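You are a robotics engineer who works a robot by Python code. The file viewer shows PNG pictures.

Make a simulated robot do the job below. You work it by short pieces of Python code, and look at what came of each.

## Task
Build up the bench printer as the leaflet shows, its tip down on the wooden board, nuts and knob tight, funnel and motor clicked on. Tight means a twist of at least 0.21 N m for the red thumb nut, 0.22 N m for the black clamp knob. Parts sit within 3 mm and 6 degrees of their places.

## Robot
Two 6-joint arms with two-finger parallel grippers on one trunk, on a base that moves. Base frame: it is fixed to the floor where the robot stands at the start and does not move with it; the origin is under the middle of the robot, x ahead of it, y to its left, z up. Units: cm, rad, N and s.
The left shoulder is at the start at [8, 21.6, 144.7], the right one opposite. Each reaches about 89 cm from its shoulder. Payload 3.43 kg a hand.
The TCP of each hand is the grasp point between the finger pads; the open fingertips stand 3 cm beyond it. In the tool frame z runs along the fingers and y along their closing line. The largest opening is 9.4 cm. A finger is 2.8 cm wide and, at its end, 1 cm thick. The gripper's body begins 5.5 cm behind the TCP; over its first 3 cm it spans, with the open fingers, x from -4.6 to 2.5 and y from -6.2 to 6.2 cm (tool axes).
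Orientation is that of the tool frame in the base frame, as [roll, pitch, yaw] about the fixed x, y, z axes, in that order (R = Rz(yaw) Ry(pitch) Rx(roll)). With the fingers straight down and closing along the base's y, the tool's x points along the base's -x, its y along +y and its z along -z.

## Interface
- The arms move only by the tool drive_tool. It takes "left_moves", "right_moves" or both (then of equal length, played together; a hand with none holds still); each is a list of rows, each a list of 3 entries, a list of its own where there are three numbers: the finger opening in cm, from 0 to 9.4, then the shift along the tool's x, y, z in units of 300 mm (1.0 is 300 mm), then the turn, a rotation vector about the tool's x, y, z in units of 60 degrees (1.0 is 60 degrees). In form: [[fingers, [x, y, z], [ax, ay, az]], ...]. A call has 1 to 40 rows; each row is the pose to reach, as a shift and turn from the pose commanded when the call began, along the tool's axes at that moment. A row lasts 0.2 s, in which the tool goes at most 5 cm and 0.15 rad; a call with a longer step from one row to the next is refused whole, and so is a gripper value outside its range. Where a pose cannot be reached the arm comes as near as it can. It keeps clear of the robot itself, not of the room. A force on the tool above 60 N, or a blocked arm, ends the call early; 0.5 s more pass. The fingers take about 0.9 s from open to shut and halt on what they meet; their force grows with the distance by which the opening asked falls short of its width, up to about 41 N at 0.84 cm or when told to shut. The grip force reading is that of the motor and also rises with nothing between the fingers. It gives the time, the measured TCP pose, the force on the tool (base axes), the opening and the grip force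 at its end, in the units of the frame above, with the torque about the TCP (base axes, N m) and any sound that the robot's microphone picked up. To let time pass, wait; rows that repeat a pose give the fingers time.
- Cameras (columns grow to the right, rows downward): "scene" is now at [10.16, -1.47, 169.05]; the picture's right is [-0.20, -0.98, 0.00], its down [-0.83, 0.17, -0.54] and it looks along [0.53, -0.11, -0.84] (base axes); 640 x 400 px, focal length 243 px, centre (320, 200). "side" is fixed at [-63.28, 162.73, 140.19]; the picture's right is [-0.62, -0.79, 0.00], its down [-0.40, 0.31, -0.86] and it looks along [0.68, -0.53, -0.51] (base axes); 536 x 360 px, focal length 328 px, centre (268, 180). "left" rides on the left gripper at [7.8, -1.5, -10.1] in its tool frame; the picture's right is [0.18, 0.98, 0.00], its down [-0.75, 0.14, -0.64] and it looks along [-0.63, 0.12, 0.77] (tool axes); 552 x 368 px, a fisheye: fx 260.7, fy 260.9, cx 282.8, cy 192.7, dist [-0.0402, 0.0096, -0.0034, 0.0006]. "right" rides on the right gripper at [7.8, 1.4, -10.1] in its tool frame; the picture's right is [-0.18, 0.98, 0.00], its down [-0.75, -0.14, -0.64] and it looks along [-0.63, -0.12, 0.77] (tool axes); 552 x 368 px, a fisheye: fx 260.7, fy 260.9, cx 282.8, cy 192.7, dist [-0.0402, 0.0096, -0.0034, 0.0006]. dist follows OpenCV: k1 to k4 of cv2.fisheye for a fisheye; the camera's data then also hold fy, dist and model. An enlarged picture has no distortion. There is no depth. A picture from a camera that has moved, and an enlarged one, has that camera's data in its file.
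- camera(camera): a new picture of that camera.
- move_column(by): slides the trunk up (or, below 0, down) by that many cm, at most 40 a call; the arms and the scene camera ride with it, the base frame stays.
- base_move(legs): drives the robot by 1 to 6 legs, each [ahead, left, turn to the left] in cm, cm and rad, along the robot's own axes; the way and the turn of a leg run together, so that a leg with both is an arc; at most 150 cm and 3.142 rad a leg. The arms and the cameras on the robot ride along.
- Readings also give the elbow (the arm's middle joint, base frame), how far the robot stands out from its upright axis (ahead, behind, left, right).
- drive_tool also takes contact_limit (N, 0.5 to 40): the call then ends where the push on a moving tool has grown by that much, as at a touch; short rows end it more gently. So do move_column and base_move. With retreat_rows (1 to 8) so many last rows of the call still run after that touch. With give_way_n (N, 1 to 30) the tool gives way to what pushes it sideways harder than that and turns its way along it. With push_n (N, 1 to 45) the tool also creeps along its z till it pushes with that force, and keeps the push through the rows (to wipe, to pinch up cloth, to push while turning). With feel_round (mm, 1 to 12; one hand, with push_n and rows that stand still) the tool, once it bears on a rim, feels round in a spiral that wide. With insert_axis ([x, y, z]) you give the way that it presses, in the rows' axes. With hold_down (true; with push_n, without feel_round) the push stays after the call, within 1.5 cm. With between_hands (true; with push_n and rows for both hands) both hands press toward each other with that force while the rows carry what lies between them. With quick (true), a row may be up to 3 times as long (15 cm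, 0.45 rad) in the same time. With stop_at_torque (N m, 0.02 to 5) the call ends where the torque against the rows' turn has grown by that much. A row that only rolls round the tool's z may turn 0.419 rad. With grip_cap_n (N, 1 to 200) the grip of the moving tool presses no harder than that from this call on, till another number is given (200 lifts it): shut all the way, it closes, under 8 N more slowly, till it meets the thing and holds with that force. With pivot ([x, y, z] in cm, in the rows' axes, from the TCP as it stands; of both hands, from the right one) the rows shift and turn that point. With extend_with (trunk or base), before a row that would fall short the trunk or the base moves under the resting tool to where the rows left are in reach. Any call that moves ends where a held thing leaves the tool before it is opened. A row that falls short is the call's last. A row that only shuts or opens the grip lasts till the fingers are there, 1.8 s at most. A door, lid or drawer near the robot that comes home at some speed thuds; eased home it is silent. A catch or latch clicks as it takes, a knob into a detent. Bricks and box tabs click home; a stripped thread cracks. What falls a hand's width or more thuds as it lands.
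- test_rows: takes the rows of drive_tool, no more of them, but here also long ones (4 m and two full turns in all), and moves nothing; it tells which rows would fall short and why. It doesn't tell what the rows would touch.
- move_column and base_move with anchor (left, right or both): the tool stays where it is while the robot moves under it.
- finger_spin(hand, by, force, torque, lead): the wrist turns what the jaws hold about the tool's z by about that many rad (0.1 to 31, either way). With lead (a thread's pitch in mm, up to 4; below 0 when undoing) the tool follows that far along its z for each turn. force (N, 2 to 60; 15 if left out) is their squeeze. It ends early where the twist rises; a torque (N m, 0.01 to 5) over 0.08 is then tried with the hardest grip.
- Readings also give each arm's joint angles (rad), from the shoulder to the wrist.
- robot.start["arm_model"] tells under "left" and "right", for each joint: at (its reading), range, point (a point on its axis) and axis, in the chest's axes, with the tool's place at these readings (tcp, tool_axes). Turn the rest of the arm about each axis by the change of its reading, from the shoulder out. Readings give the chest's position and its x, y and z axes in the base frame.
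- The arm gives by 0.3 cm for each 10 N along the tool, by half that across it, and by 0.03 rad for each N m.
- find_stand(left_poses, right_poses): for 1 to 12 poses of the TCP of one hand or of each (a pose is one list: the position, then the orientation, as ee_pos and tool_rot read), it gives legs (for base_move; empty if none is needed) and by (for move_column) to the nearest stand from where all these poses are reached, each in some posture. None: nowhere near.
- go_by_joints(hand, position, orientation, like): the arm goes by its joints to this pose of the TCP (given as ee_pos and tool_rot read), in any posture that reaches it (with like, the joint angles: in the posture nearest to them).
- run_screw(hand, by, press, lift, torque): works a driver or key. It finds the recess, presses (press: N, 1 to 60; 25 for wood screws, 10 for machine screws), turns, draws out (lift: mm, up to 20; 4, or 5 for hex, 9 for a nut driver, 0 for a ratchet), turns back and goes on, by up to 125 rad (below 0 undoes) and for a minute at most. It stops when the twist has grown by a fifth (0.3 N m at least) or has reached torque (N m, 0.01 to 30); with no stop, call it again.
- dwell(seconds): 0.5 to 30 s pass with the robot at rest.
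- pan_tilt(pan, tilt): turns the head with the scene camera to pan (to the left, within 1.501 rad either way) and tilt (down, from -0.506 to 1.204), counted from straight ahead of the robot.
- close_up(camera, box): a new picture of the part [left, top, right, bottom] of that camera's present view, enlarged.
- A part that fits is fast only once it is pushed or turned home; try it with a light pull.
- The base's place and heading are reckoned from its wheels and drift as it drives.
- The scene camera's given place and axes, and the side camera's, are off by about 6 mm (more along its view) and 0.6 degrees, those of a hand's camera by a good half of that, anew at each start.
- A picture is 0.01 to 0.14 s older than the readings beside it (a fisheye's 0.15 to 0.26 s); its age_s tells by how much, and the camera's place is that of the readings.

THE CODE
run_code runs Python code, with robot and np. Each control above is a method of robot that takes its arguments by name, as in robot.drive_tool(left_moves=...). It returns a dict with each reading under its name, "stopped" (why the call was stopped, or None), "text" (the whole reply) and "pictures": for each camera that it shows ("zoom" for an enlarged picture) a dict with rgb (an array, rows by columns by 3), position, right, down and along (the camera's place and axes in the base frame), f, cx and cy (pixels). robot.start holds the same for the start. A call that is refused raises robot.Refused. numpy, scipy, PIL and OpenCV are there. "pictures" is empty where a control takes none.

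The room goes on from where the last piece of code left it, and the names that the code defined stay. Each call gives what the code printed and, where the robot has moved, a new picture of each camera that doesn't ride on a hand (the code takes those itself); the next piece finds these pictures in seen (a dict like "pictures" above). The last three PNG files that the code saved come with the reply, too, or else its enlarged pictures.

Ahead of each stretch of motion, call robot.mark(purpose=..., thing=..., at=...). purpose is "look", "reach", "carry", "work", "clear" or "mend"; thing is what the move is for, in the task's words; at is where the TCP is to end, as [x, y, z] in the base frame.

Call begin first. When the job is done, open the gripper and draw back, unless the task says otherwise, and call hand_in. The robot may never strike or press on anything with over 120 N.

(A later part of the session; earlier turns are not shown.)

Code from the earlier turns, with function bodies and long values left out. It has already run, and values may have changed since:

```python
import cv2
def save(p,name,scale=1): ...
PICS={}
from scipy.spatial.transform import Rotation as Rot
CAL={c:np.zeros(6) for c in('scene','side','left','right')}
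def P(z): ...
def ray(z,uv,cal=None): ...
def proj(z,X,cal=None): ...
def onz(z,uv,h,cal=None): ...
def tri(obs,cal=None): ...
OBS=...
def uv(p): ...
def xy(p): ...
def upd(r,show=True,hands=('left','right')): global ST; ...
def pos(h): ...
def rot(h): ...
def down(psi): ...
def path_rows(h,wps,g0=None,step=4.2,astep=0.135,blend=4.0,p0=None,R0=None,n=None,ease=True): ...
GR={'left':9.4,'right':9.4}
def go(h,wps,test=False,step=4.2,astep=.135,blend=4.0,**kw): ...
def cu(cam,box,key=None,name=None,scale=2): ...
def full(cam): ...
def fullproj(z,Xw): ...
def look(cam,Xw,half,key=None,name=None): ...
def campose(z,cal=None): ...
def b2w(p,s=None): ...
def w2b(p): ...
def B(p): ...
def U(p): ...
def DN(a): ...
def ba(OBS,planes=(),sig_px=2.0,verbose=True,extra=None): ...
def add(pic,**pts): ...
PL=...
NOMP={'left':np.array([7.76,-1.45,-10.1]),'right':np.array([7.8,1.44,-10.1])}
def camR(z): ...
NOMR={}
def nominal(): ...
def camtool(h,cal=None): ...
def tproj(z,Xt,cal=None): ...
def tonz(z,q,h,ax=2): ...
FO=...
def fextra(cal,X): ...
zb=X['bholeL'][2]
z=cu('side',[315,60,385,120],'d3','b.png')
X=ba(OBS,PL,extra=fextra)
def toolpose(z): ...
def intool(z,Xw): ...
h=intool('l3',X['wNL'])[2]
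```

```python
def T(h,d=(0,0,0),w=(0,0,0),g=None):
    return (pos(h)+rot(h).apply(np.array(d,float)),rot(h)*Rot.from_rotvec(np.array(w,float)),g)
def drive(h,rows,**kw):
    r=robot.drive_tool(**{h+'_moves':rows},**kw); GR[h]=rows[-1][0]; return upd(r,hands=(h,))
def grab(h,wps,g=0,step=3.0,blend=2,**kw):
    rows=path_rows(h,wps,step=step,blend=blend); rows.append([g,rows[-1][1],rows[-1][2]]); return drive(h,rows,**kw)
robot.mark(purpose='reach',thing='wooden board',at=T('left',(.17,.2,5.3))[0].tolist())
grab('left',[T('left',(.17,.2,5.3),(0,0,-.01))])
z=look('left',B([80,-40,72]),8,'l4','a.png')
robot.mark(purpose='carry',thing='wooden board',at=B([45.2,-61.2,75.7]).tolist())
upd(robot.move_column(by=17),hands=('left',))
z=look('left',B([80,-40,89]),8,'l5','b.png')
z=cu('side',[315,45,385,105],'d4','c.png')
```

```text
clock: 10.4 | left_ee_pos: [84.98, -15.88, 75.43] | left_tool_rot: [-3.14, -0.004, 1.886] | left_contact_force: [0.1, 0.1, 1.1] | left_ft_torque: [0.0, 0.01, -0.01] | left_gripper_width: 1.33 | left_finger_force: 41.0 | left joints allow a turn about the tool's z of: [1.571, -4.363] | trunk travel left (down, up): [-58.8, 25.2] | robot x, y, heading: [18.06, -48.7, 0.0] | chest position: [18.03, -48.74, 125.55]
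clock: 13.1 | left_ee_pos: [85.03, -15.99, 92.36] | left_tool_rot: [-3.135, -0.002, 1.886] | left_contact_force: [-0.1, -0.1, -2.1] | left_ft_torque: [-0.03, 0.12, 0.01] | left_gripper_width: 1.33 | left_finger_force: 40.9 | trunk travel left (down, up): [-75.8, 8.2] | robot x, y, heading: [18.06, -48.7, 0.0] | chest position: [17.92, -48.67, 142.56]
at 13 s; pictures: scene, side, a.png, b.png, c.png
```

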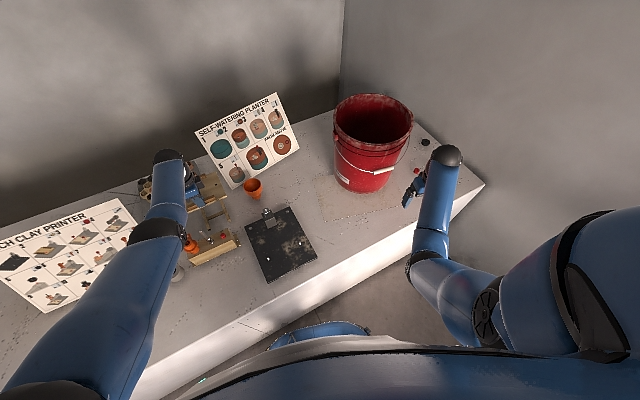

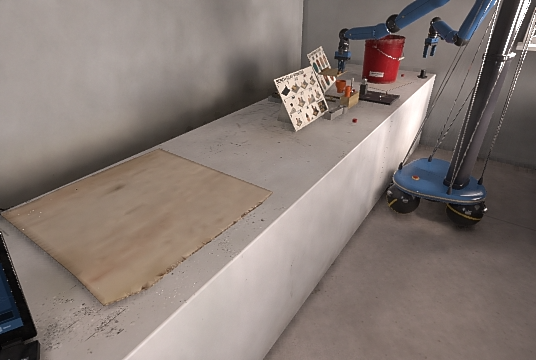

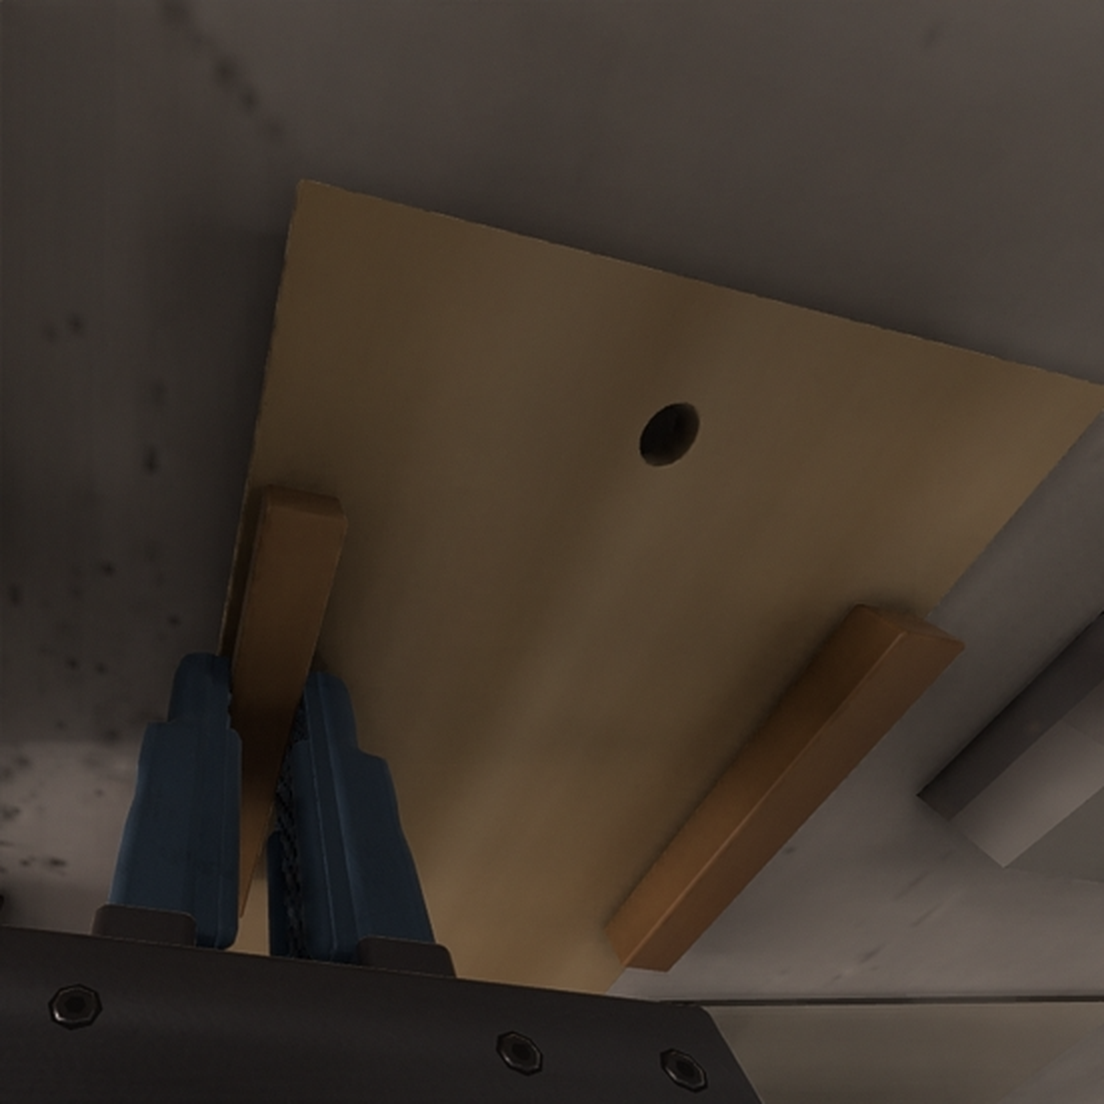

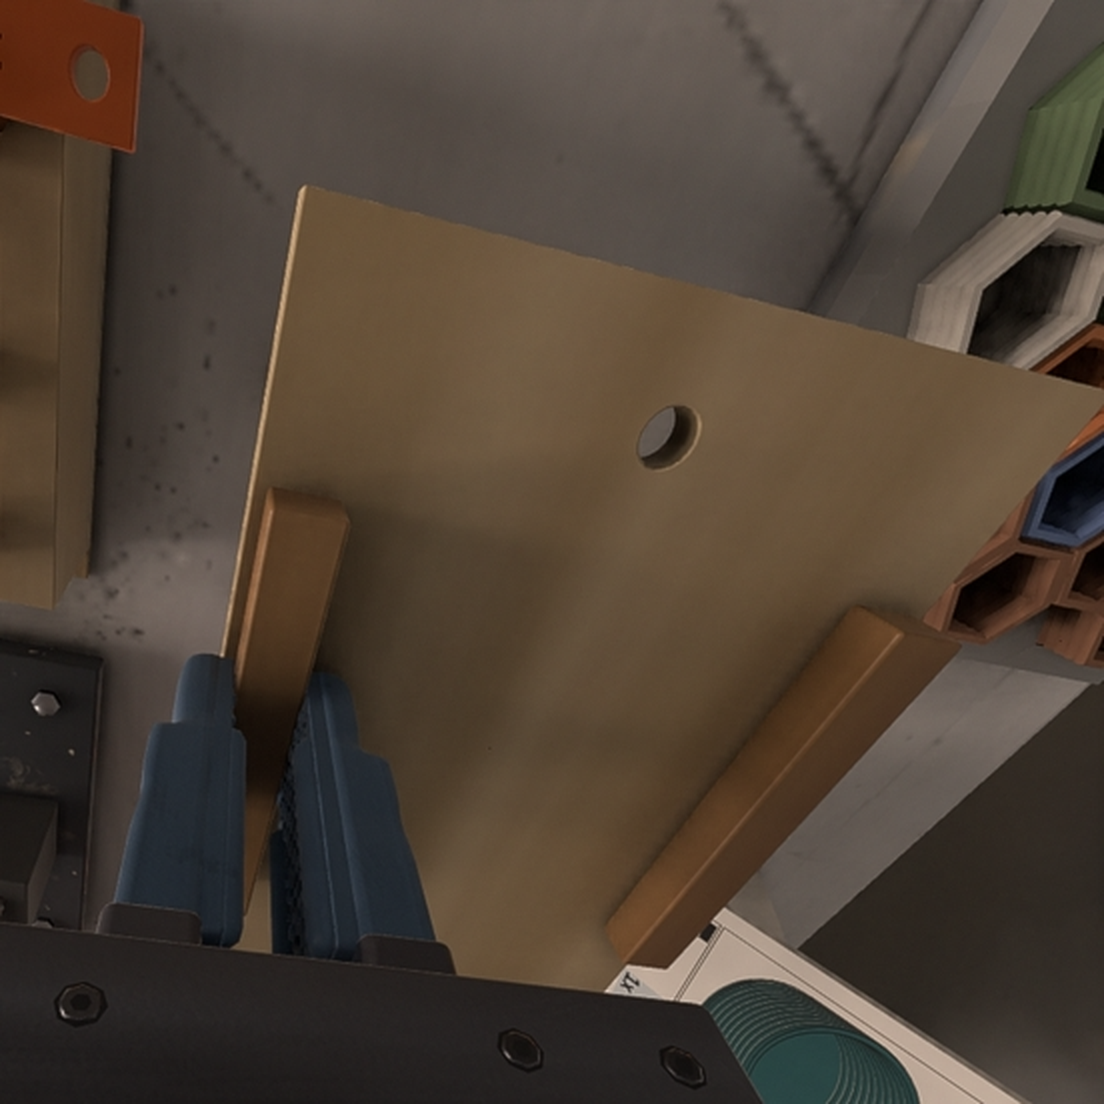

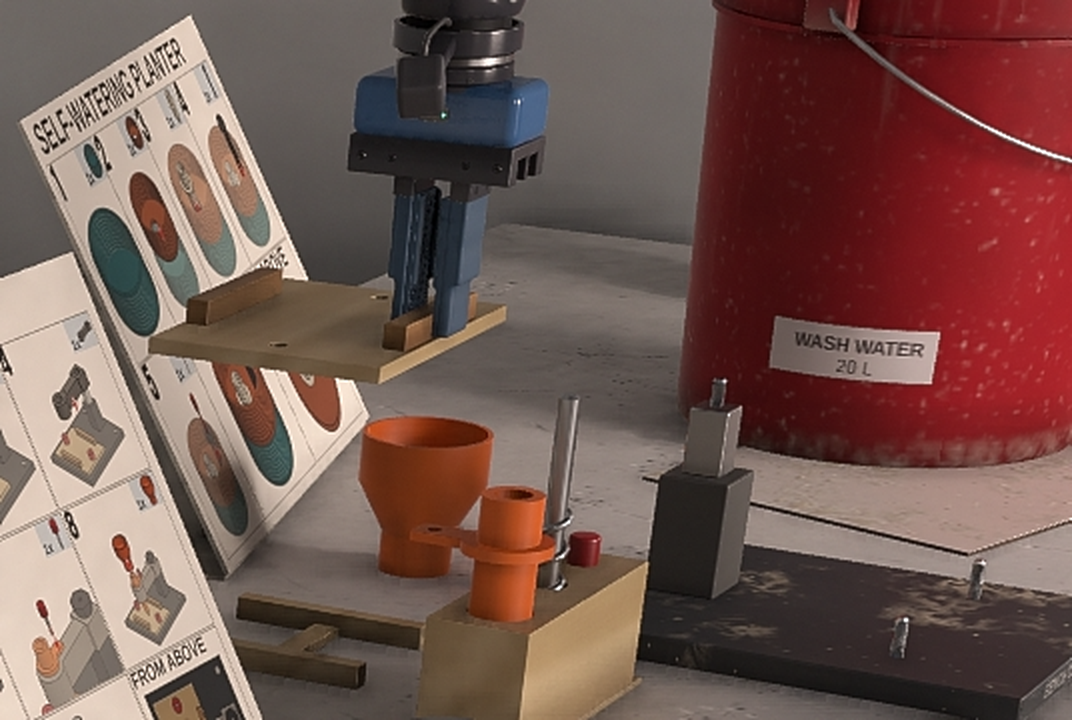

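```python
hl=tonz('l5',(669,437),3.25); print(hl,tonz('l4',(669,434),3.2),tonz('l5',(305,184),3.2),tonz('l4',(302,179),3.2))
print([tonz('l5',q,3.2) for q in[(305,184),(700,284),(1100,387),(225,640)]])
sm=(uv(X['studL'])+uv(X['studR']))/2; tgt=np.array([sm[0]-hl[1],sm[1]-(hl[0]-7.0),78.6]); print(tgt)
wps=[(B([72,-52,94.8]),None,None),(B([tgt[0],tgt[1],91]),DN(-90.3),None),(B(tgt),None,None)]
go('left',wps,test=True,blend=7)
go('left',wps,blend=7)
z=look('left',B([51,-56,74]),9,'l6','a.png')
z=look('scene',B([53,-61,74]),15,'s6','b.png')
z=look('side',B([53,-61,74]),18,'d6','c.png')
```

```text
[6.832 6.082 3.25 ] [6.828 6.044 3.2  ] [ 8.847 -0.952  3.2  ] [ 8.836 -0.949  3.2  ]
[array([ 8.847, -0.952,  3.2  ]), array([8.848, 5.335, 3.2  ]), array([ 8.828, 12.745,  3.2  ]), array([ 1.67 , -0.998,  3.2  ])]
[ 45.095 -61.079  78.6  ]
13 every row is in reach
clock: 16.2 | left_ee_pos: [60.76, -44.29, 78.44] | left_tool_rot: [3.136, 0.003, 1.864] | left_contact_force: [-0.2, 0.4, -1.1] | left_ft_torque: [-0.01, 0.07, 0.0] | left_gripper_width: 1.33 | left_finger_force: 41.0 | left joints allow a turn about the tool's z of: [2.094, -3.665] | trunk travel left (down, up): [-75.8, 8.2] | robot x, y, heading: [18.06, -48.7, 0.0] | chest position: [17.88, -48.71, 142.57]
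at 16 s; pictures: scene, side, a.png, b.png, c.png
```

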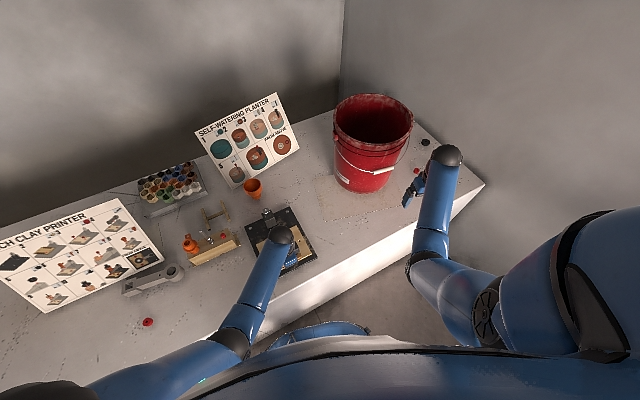

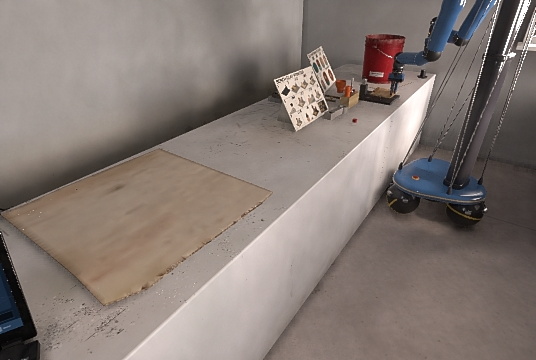

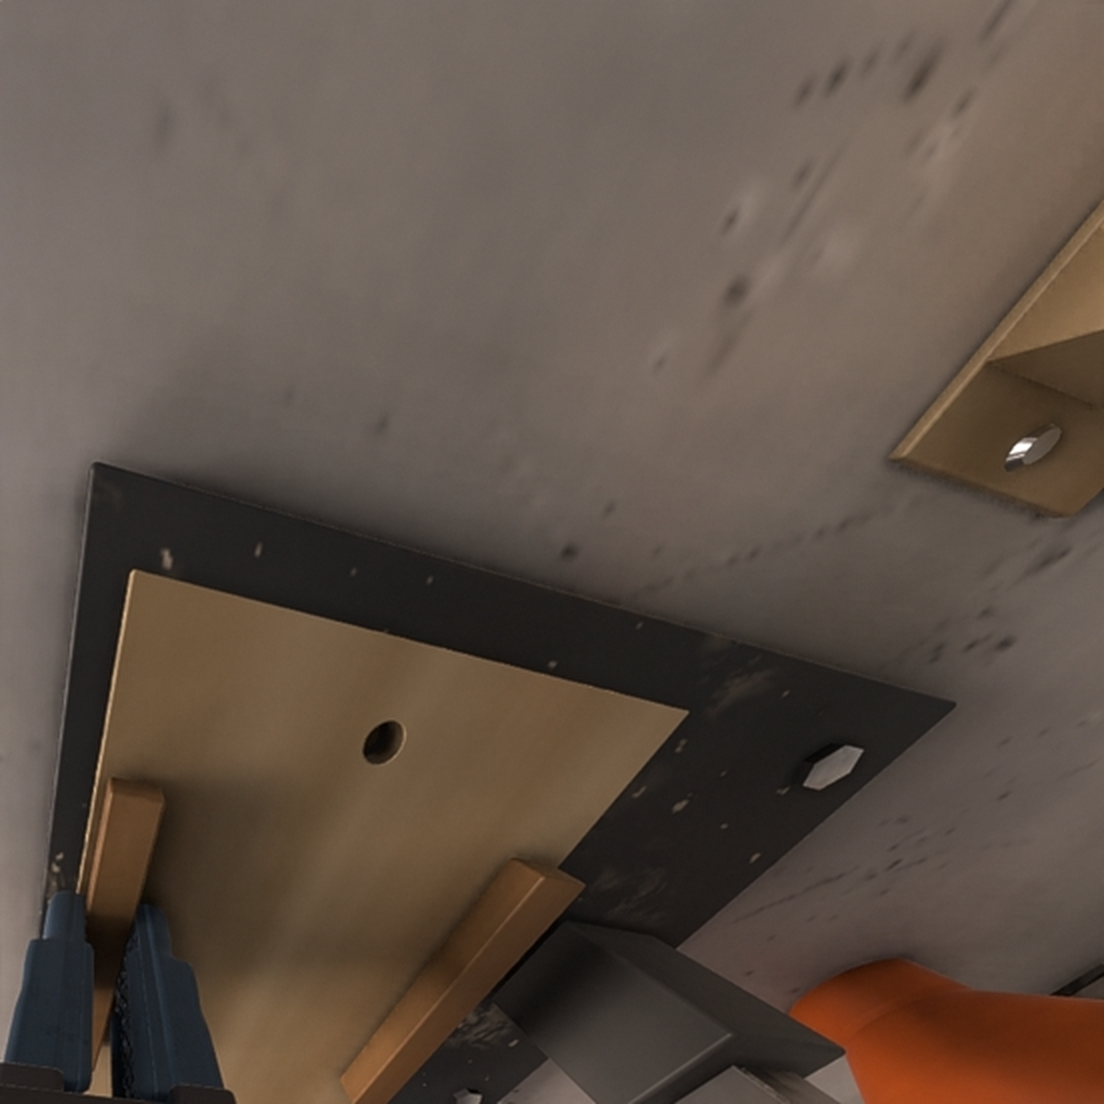

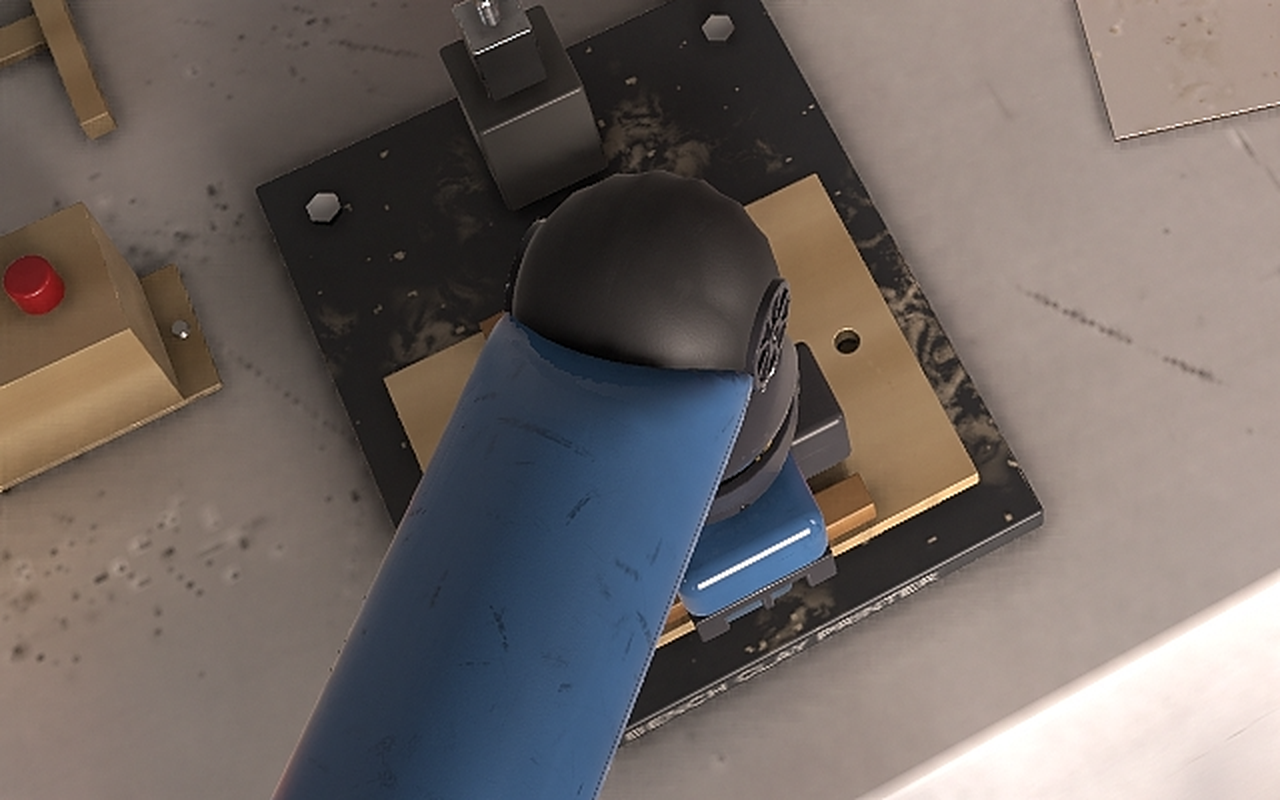

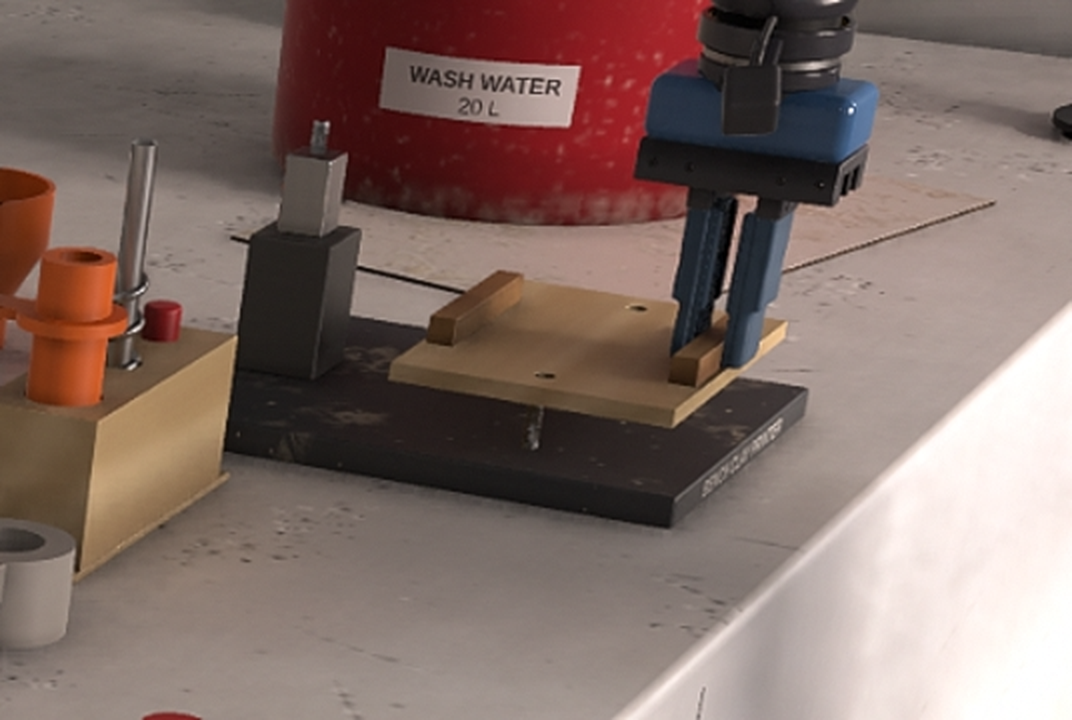

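```python
nominal()
add('l6',bFL=(94,463),bBL=(956,704),boltL=(833,767),k6=(681,805),k9=(166,559),k10=(258,549),k11=(755,858),k12=(552,664),hL6=(385,742),hFL6=(689,712),hNL6=(134,569))
add('l1',bBL=(950,1052),k9=(962,45),k10=(982,180),k11=(798,1040),k12=(928,633))
add('s6',bBL=(257,189),boltL=(323,207),boltR=(717,27),k6=(399,256),k11=(384,154),k5=(631,81),k3=(932,540),bFR=(1042,511),mat=(1116,139),k12=(404,446),hR6=(847,340),hFL6=(383,379),hFR6=(817,173),hNR6=(979,474))
add('d6',hL6=(545,375),hR6=(636,308),hFL6=(391,363),hNL6=(674,410),hNR6=(787,322))
add('rA',k9=(844,236),k10=(897,306),k11=(951,917)); add('sC',k9=(578,694),k11=(333,241),k12=(416,477),bBL=(221,271))
X=ba(OBS,PL+[('k1','k9','k10','k11','k12','bBL')],extra=fextra)
for k in('studL','hL6','studR','hR6','hFL6','hNL6','hNR6','bFL','bBL'): print(k,intool('l6',X[k]),uv(X[k]))
print(tonz('l6',(385,742),3.25), toolpose('l6')[1].as_euler('xyz'))
```

```text
cost 38.2 295
scene [-0.22  -0.41   0.086] [0.024 0.08  0.267] sd [0.177 0.229 0.181]
side [ 0.156 -0.235 -0.357] [-0.108 -0.098  0.277] sd [0.285 0.282 0.435]
left [-0.062 -0.133 -0.278] [-0.032 -0.09   0.041] sd [0.03  0.031 0.036]
right [ 0.136 -0.147  0.407] [-0.057  0.108  0.171] sd [0.153 0.146 0.159]
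('st', 1) [ 0.367 -0.388  0.007] [0.002 0.    0.076] sd [0.141 0.148 0.03 ]
('v', 'left', 16.2) [-0.136 -0.032 -0.015] [0.    0.01  0.006] sd [0.077 0.068 0.078]
('v', 'scene', 16.2) [ 0.023 -0.002  0.001] [-0.001 -0.006  0.002] sd [0.09  0.088 0.098]
studL [6.788 6.209 4.591] [ 51.22  -54.179  73.818]
hL6 [6.858 6.021 3.145] [ 51.024 -54.1    75.263]
studR [-7.248  6.266  4.648] [ 51.142 -68.215  73.826]
hR6 [-7.229  6.085  3.176] [ 50.953 -68.187  75.297]
hFL6 [ 8.818 13.015  3.212] [ 58.037 -52.208  75.23 ]
hNL6 [ 8.839 -0.954  3.188] [ 44.069 -52.053  75.167]
hNR6 [-9.22  -0.944  3.239] [ 43.905 -70.111  75.2  ]
bFL [10.692 -2.237  6.741] [ 42.825 -50.204  71.597]
bBL [10.713 25.029  6.904] [ 70.091 -50.445  71.604]
[6.848 6.084 3.25 ] [3.135 0.005 1.865]
at 16 s; pictures: none, as the robot has not moved
```

```python
def rel(h,pts,g=None,w=None):
    g=GR[h] if g is None else g
    return [[g,(np.array(p[:3],float)/30).tolist(),(np.array(p[3:6] if len(p)>3 else (w if w is not None else (0,0,0)),float)/np.radians(60)).tolist()] for p in pts]
robot.mark(purpose='carry',thing='wooden board',at=T('left',(-.04,.17,2.8))[0].tolist())
r=drive('left',rel('left',[(-.04,.17,.2),(-.04,.17,.5),(-.04,.17,.9),(-.04,.17,1.4),(-.04,.17,1.9),(-.04,.17,2.4),(-.04,.17,2.7),(-.04,.17,2.95)]),contact_limit=7)
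z=look('left',B([51,-56,73]),5,'l7','a.png')
z=look('scene',B([53,-61,74]),15,'s7','b.png')
z=look('side',B([53,-61,74]),18,'d7','c.png')
```

```text
clock: 18.1 | left_ee_pos: [61.11, -44.35, 75.63] | left_tool_rot: [3.138, -0.002, 1.864] | left_contact_force: [0.0, -1.2, 0.9] | left_ft_torque: [0.15, 0.18, -0.03] | left_gripper_width: 1.33 | left_finger_force: 41.1 | left joints allow a turn about the tool's z of: [2.094, -3.84] | trunk travel left (down, up): [-75.8, 8.2] | robot x, y, heading: [18.06, -48.7, 0.0] | chest position: [17.83, -48.66, 142.73]
at 18 s; pictures: scene, side, a.png, b.png, c.png
```

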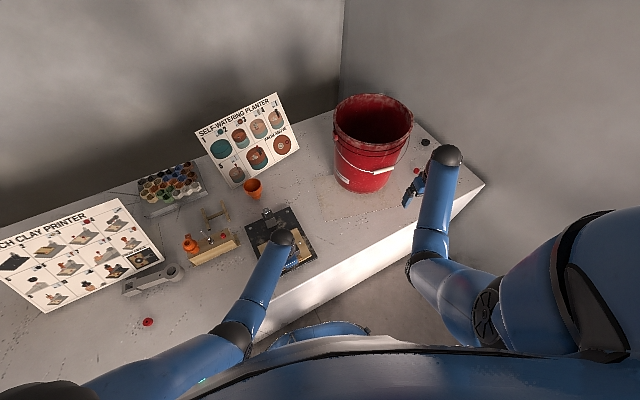

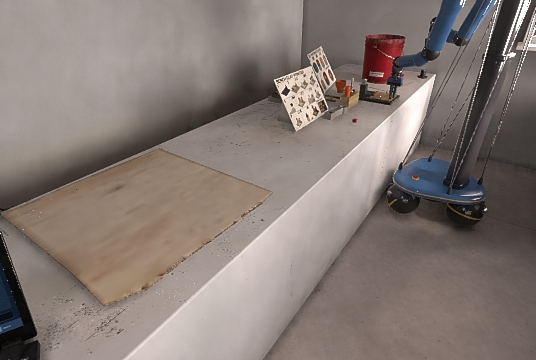

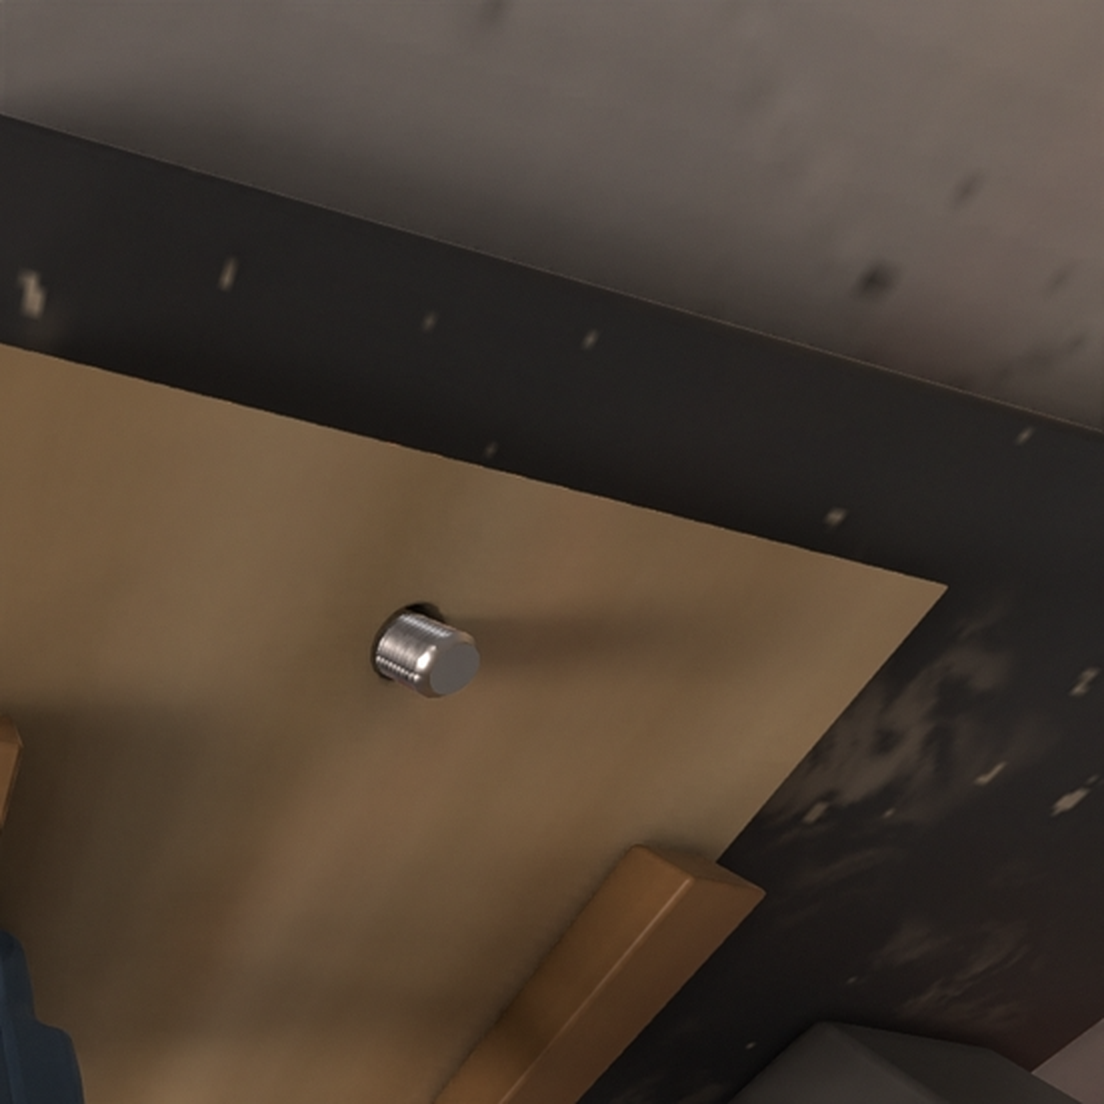

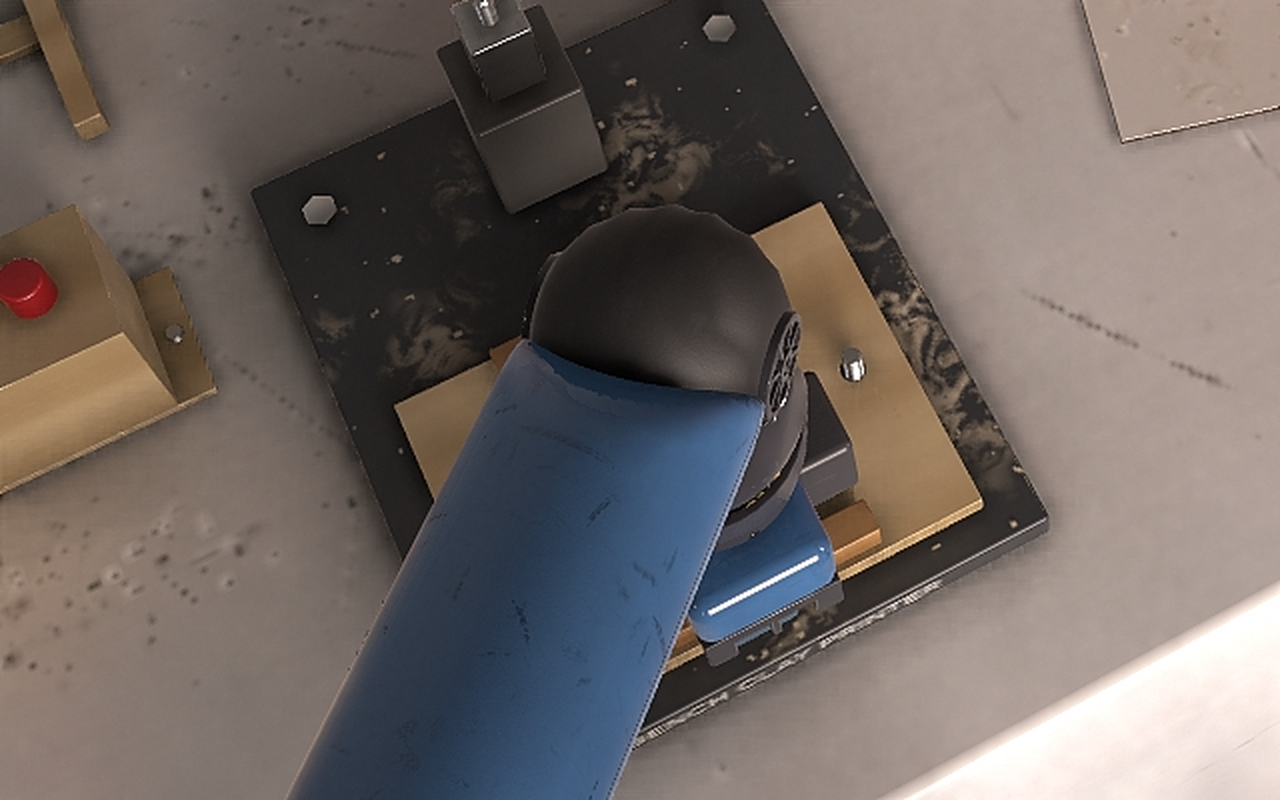

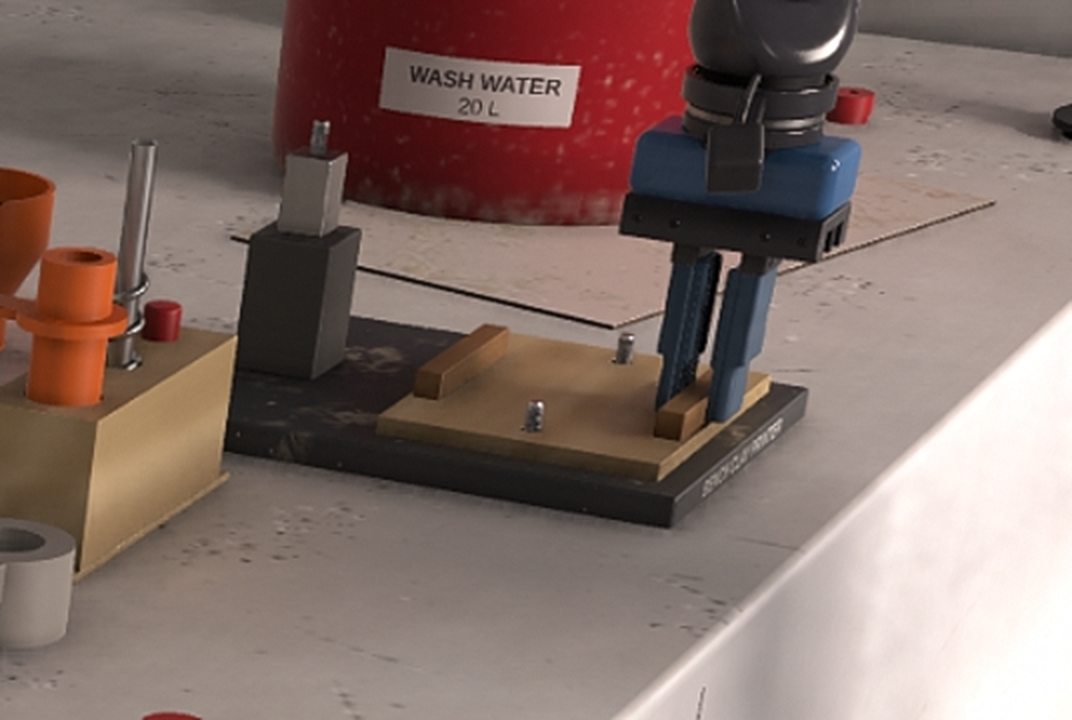

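```python
add('l7',studL=(454,668),k9=(32,293),k10=(228,273),k12=(836,517),k6=(1070,800))
p=U(pos('left')); n1=uv(X['nut1'])
def release_go(h,g,wps,hold=1,test=False,**kw):
    rows=[[g,[0,0,0],[0,0,0]]]*hold+path_rows(h,wps,g0=g,**kw)
    if test: print(len(rows),robot.test_rows(**{h+'_moves':rows})['text']); return
    return drive(h,rows)
wps=[(B(p+[0,0,7]),None,4.0),(B([n1[0],n1[1],82]),DN(-20.3),5.0),(B([n1[0],n1[1],77]),None,None)]
release_go('left',3.0,wps[:2]+[(B([n1[0],n1[1],73.3]),None,None)],test=True)
robot.mark(purpose='reach',thing='red thumb nut',at=B([n1[0],n1[1],73.45]).tolist())
release_go('left',3.0,wps)
z=look('left',xy(n1),4,'l8','a.png'); save(full('left'),'b.png',2)
```

```text
18 every row is in reach
clock: 22.4 | left_ee_pos: [50.48, 8.23, 76.89] | left_tool_rot: [3.141, 0.0, 3.09] | left_contact_force: [-0.2, 0.4, 0.1] | left_ft_torque: [-0.02, -0.01, 0.02] | left_gripper_width: 5.05 | left_finger_force: 0.1 | left joints allow a turn about the tool's z of: [1.92, -4.014] | trunk travel left (down, up): [-75.8, 8.2] | robot x, y, heading: [18.06, -48.7, 0.0] | chest position: [17.87, -48.67, 142.72]
at 22 s; pictures: scene, side, a.png, b.png
```

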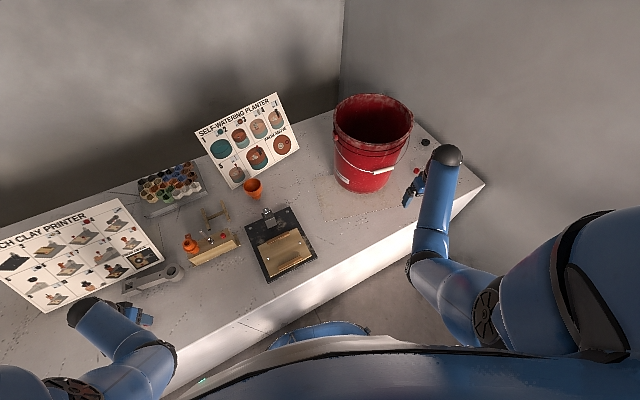

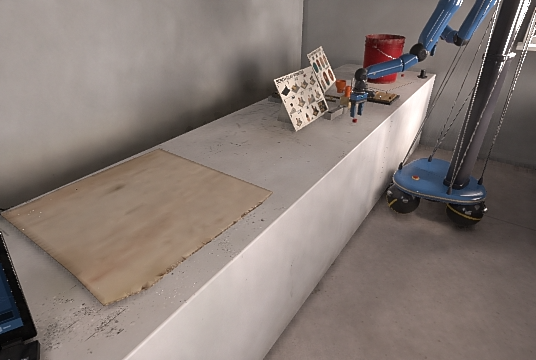

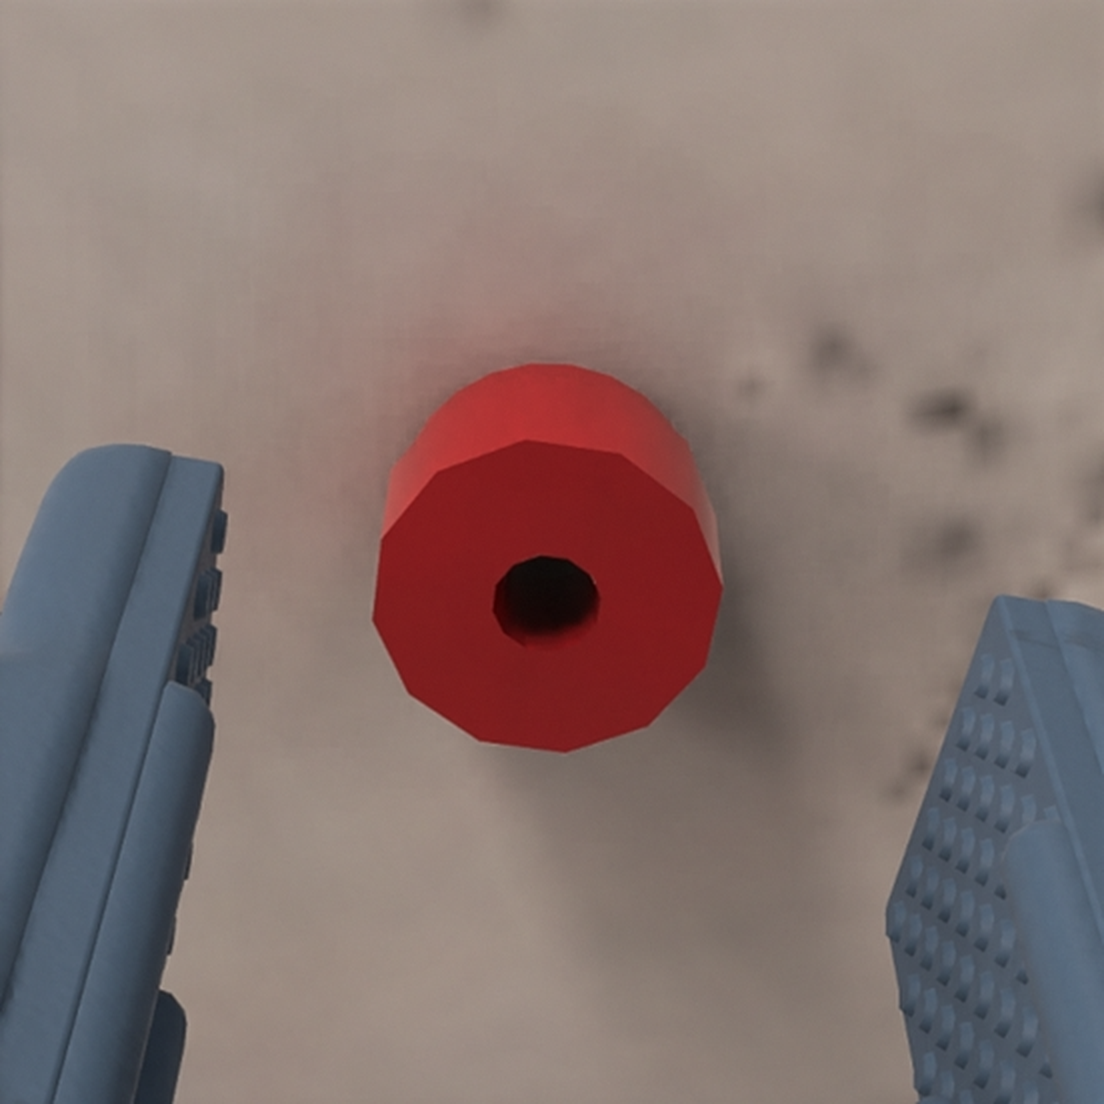

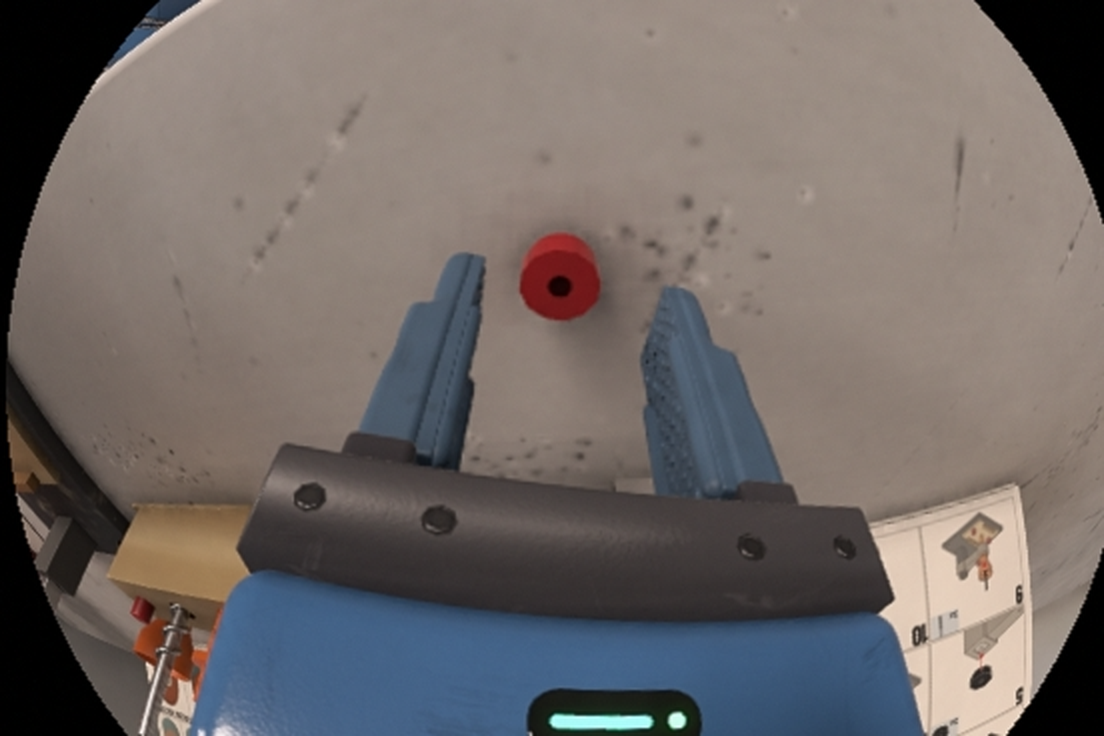

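```python
nominal()
V=[(527,439),(621,454),(693,509),(723,587),(706,667),(649,727),(565,752),(478,741),(409,694),(373,620),(382,538),(438,471)]
def poly(pic,V,h):
    Q=np.array([tonz(pic,q,h) for q in V]); c=Q.mean(0); d=Q-c; n=len(V)
    a=np.angle(np.exp(1j*n*np.arctan2(d[:,1],d[:,0])).mean())/n
    return c,2*np.linalg.norm(d,axis=1).mean(),np.degrees(a)
add('l8',nut1=(546,601)); FO+= [('l8',5.03,1,-1,(223,462)),('l8',5.03,1,1,(997,594)),('l8',5.03,-1,1,(885,918))]
X=ba(OBS,PL+[('k1','k9','k10','k11','k12','bBL')],extra=fextra)
print(intool('l8',X['nut1']),uv(X['nut1']))
for h in(5.1,5.2,5.3): print(poly('l8',V,h))
print([tonz('l8',(550,362),h) for h in (6.6,6.8,7.0,7.2)])
z=look('side',X['nut1'],8,'d8','a.png')
```

```text
cost 41.1 313
scene [-0.246 -0.41   0.173] [0.034 0.072 0.267] sd [0.173 0.226 0.161]
side [ 0.212 -0.274 -0.277] [-0.104 -0.111  0.286] sd [0.282 0.28  0.415]
left [-0.069 -0.14  -0.276] [-0.049 -0.043  0.055] sd [0.027 0.03  0.033]
right [ 0.189 -0.146  0.414] [-0.053  0.113  0.171] sd [0.153 0.145 0.155]
('st', 1) [ 0.32  -0.332  0.007] [ 0.001 -0.002  0.07 ] sd [0.131 0.133 0.03 ]
('v', 'left', 22.4) [-0.031  0.049 -0.014] [0.003 0.003 0.002] sd [0.087 0.077 0.104]
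[-0.363 -0.19   5.066] [51.034 -7.821 71.752]
(array([-0.407, -0.175,  5.1  ]), np.float64(2.7851813706604953), np.float64(13.553088273186725))
(array([-0.462, -0.166,  5.2  ]), np.float64(2.803359364828409), np.float64(13.553088273186733))
(array([-0.517, -0.157,  5.3  ]), np.float64(2.8215373589963235), np.float64(13.553088273186729))
[array([ 0.918, -0.4  ,  6.6  ]), array([ 0.833, -0.386,  6.8  ]), array([ 0.749, -0.372,  7.   ]), array([ 0.664, -0.358,  7.2  ])]
at 22 s; pictures: a.png
```

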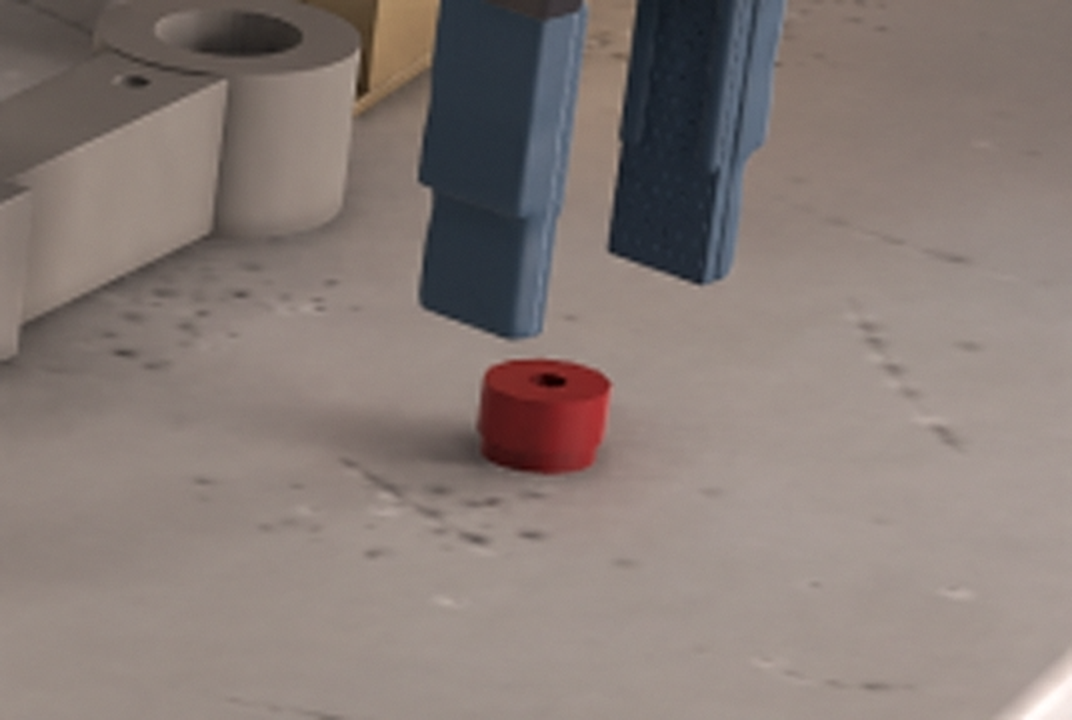

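```python
robot.mark(purpose='reach',thing='red thumb nut',at=T('left',(-.42,-.17,3.33))[0].tolist())
grab('left',[T('left',(-.42,-.17,3.33),(0,0,-.025))])
z=cu('left',[225,115,335,215],'l9','a.png')
sL=uv(X['studL']); p=U(pos('left'))
robot.mark(purpose='carry',thing='red thumb nut',at=B([sL[0],sL[1],77.2]).tolist())
go('left',[(B([p[0],p[1],82]),None,None),(B([sL[0],sL[1]+6,83]),DN(-30),None),(B([sL[0],sL[1],81]),None,None)],blend=6)
z=cu('left',[225,105,335,215],'l10','b.png')
z=cu('left',[110,20,400,250],'l10b','c.png')
```

```text
clock: 24.4 | left_ee_pos: [50.99, 8.06, 73.49] | left_tool_rot: [-3.139, 0.001, 3.114] | left_contact_force: [0.5, -0.7, -0.1] | left_ft_torque: [-0.04, -0.03, 0.02] | left_gripper_width: 2.57 | left_finger_force: 41.0 | left joints allow a turn about the tool's z of: [1.92, -3.84] | trunk travel left (down, up): [-75.8, 8.2] | robot x, y, heading: [18.06, -48.7, 0.0] | chest position: [17.85, -48.64, 142.72]
clock: 27.8 | left_ee_pos: [64.75, -36.15, 81.01] | left_tool_rot: [3.141, 0.0, 2.923] | left_contact_force: [-0.6, -0.3, 0.0] | left_ft_torque: [-0.02, 0.0, 0.0] | left_gripper_width: 2.57 | left_finger_force: 41.2 | left joints allow a turn about the tool's z of: [2.967, -2.967] | trunk travel left (down, up): [-75.8, 8.2] | robot x, y, heading: [18.06, -48.7, 0.0] | chest position: [17.82, -48.62, 142.72]
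at 28 s; pictures: scene, side, a.png, b.png, c.png
```

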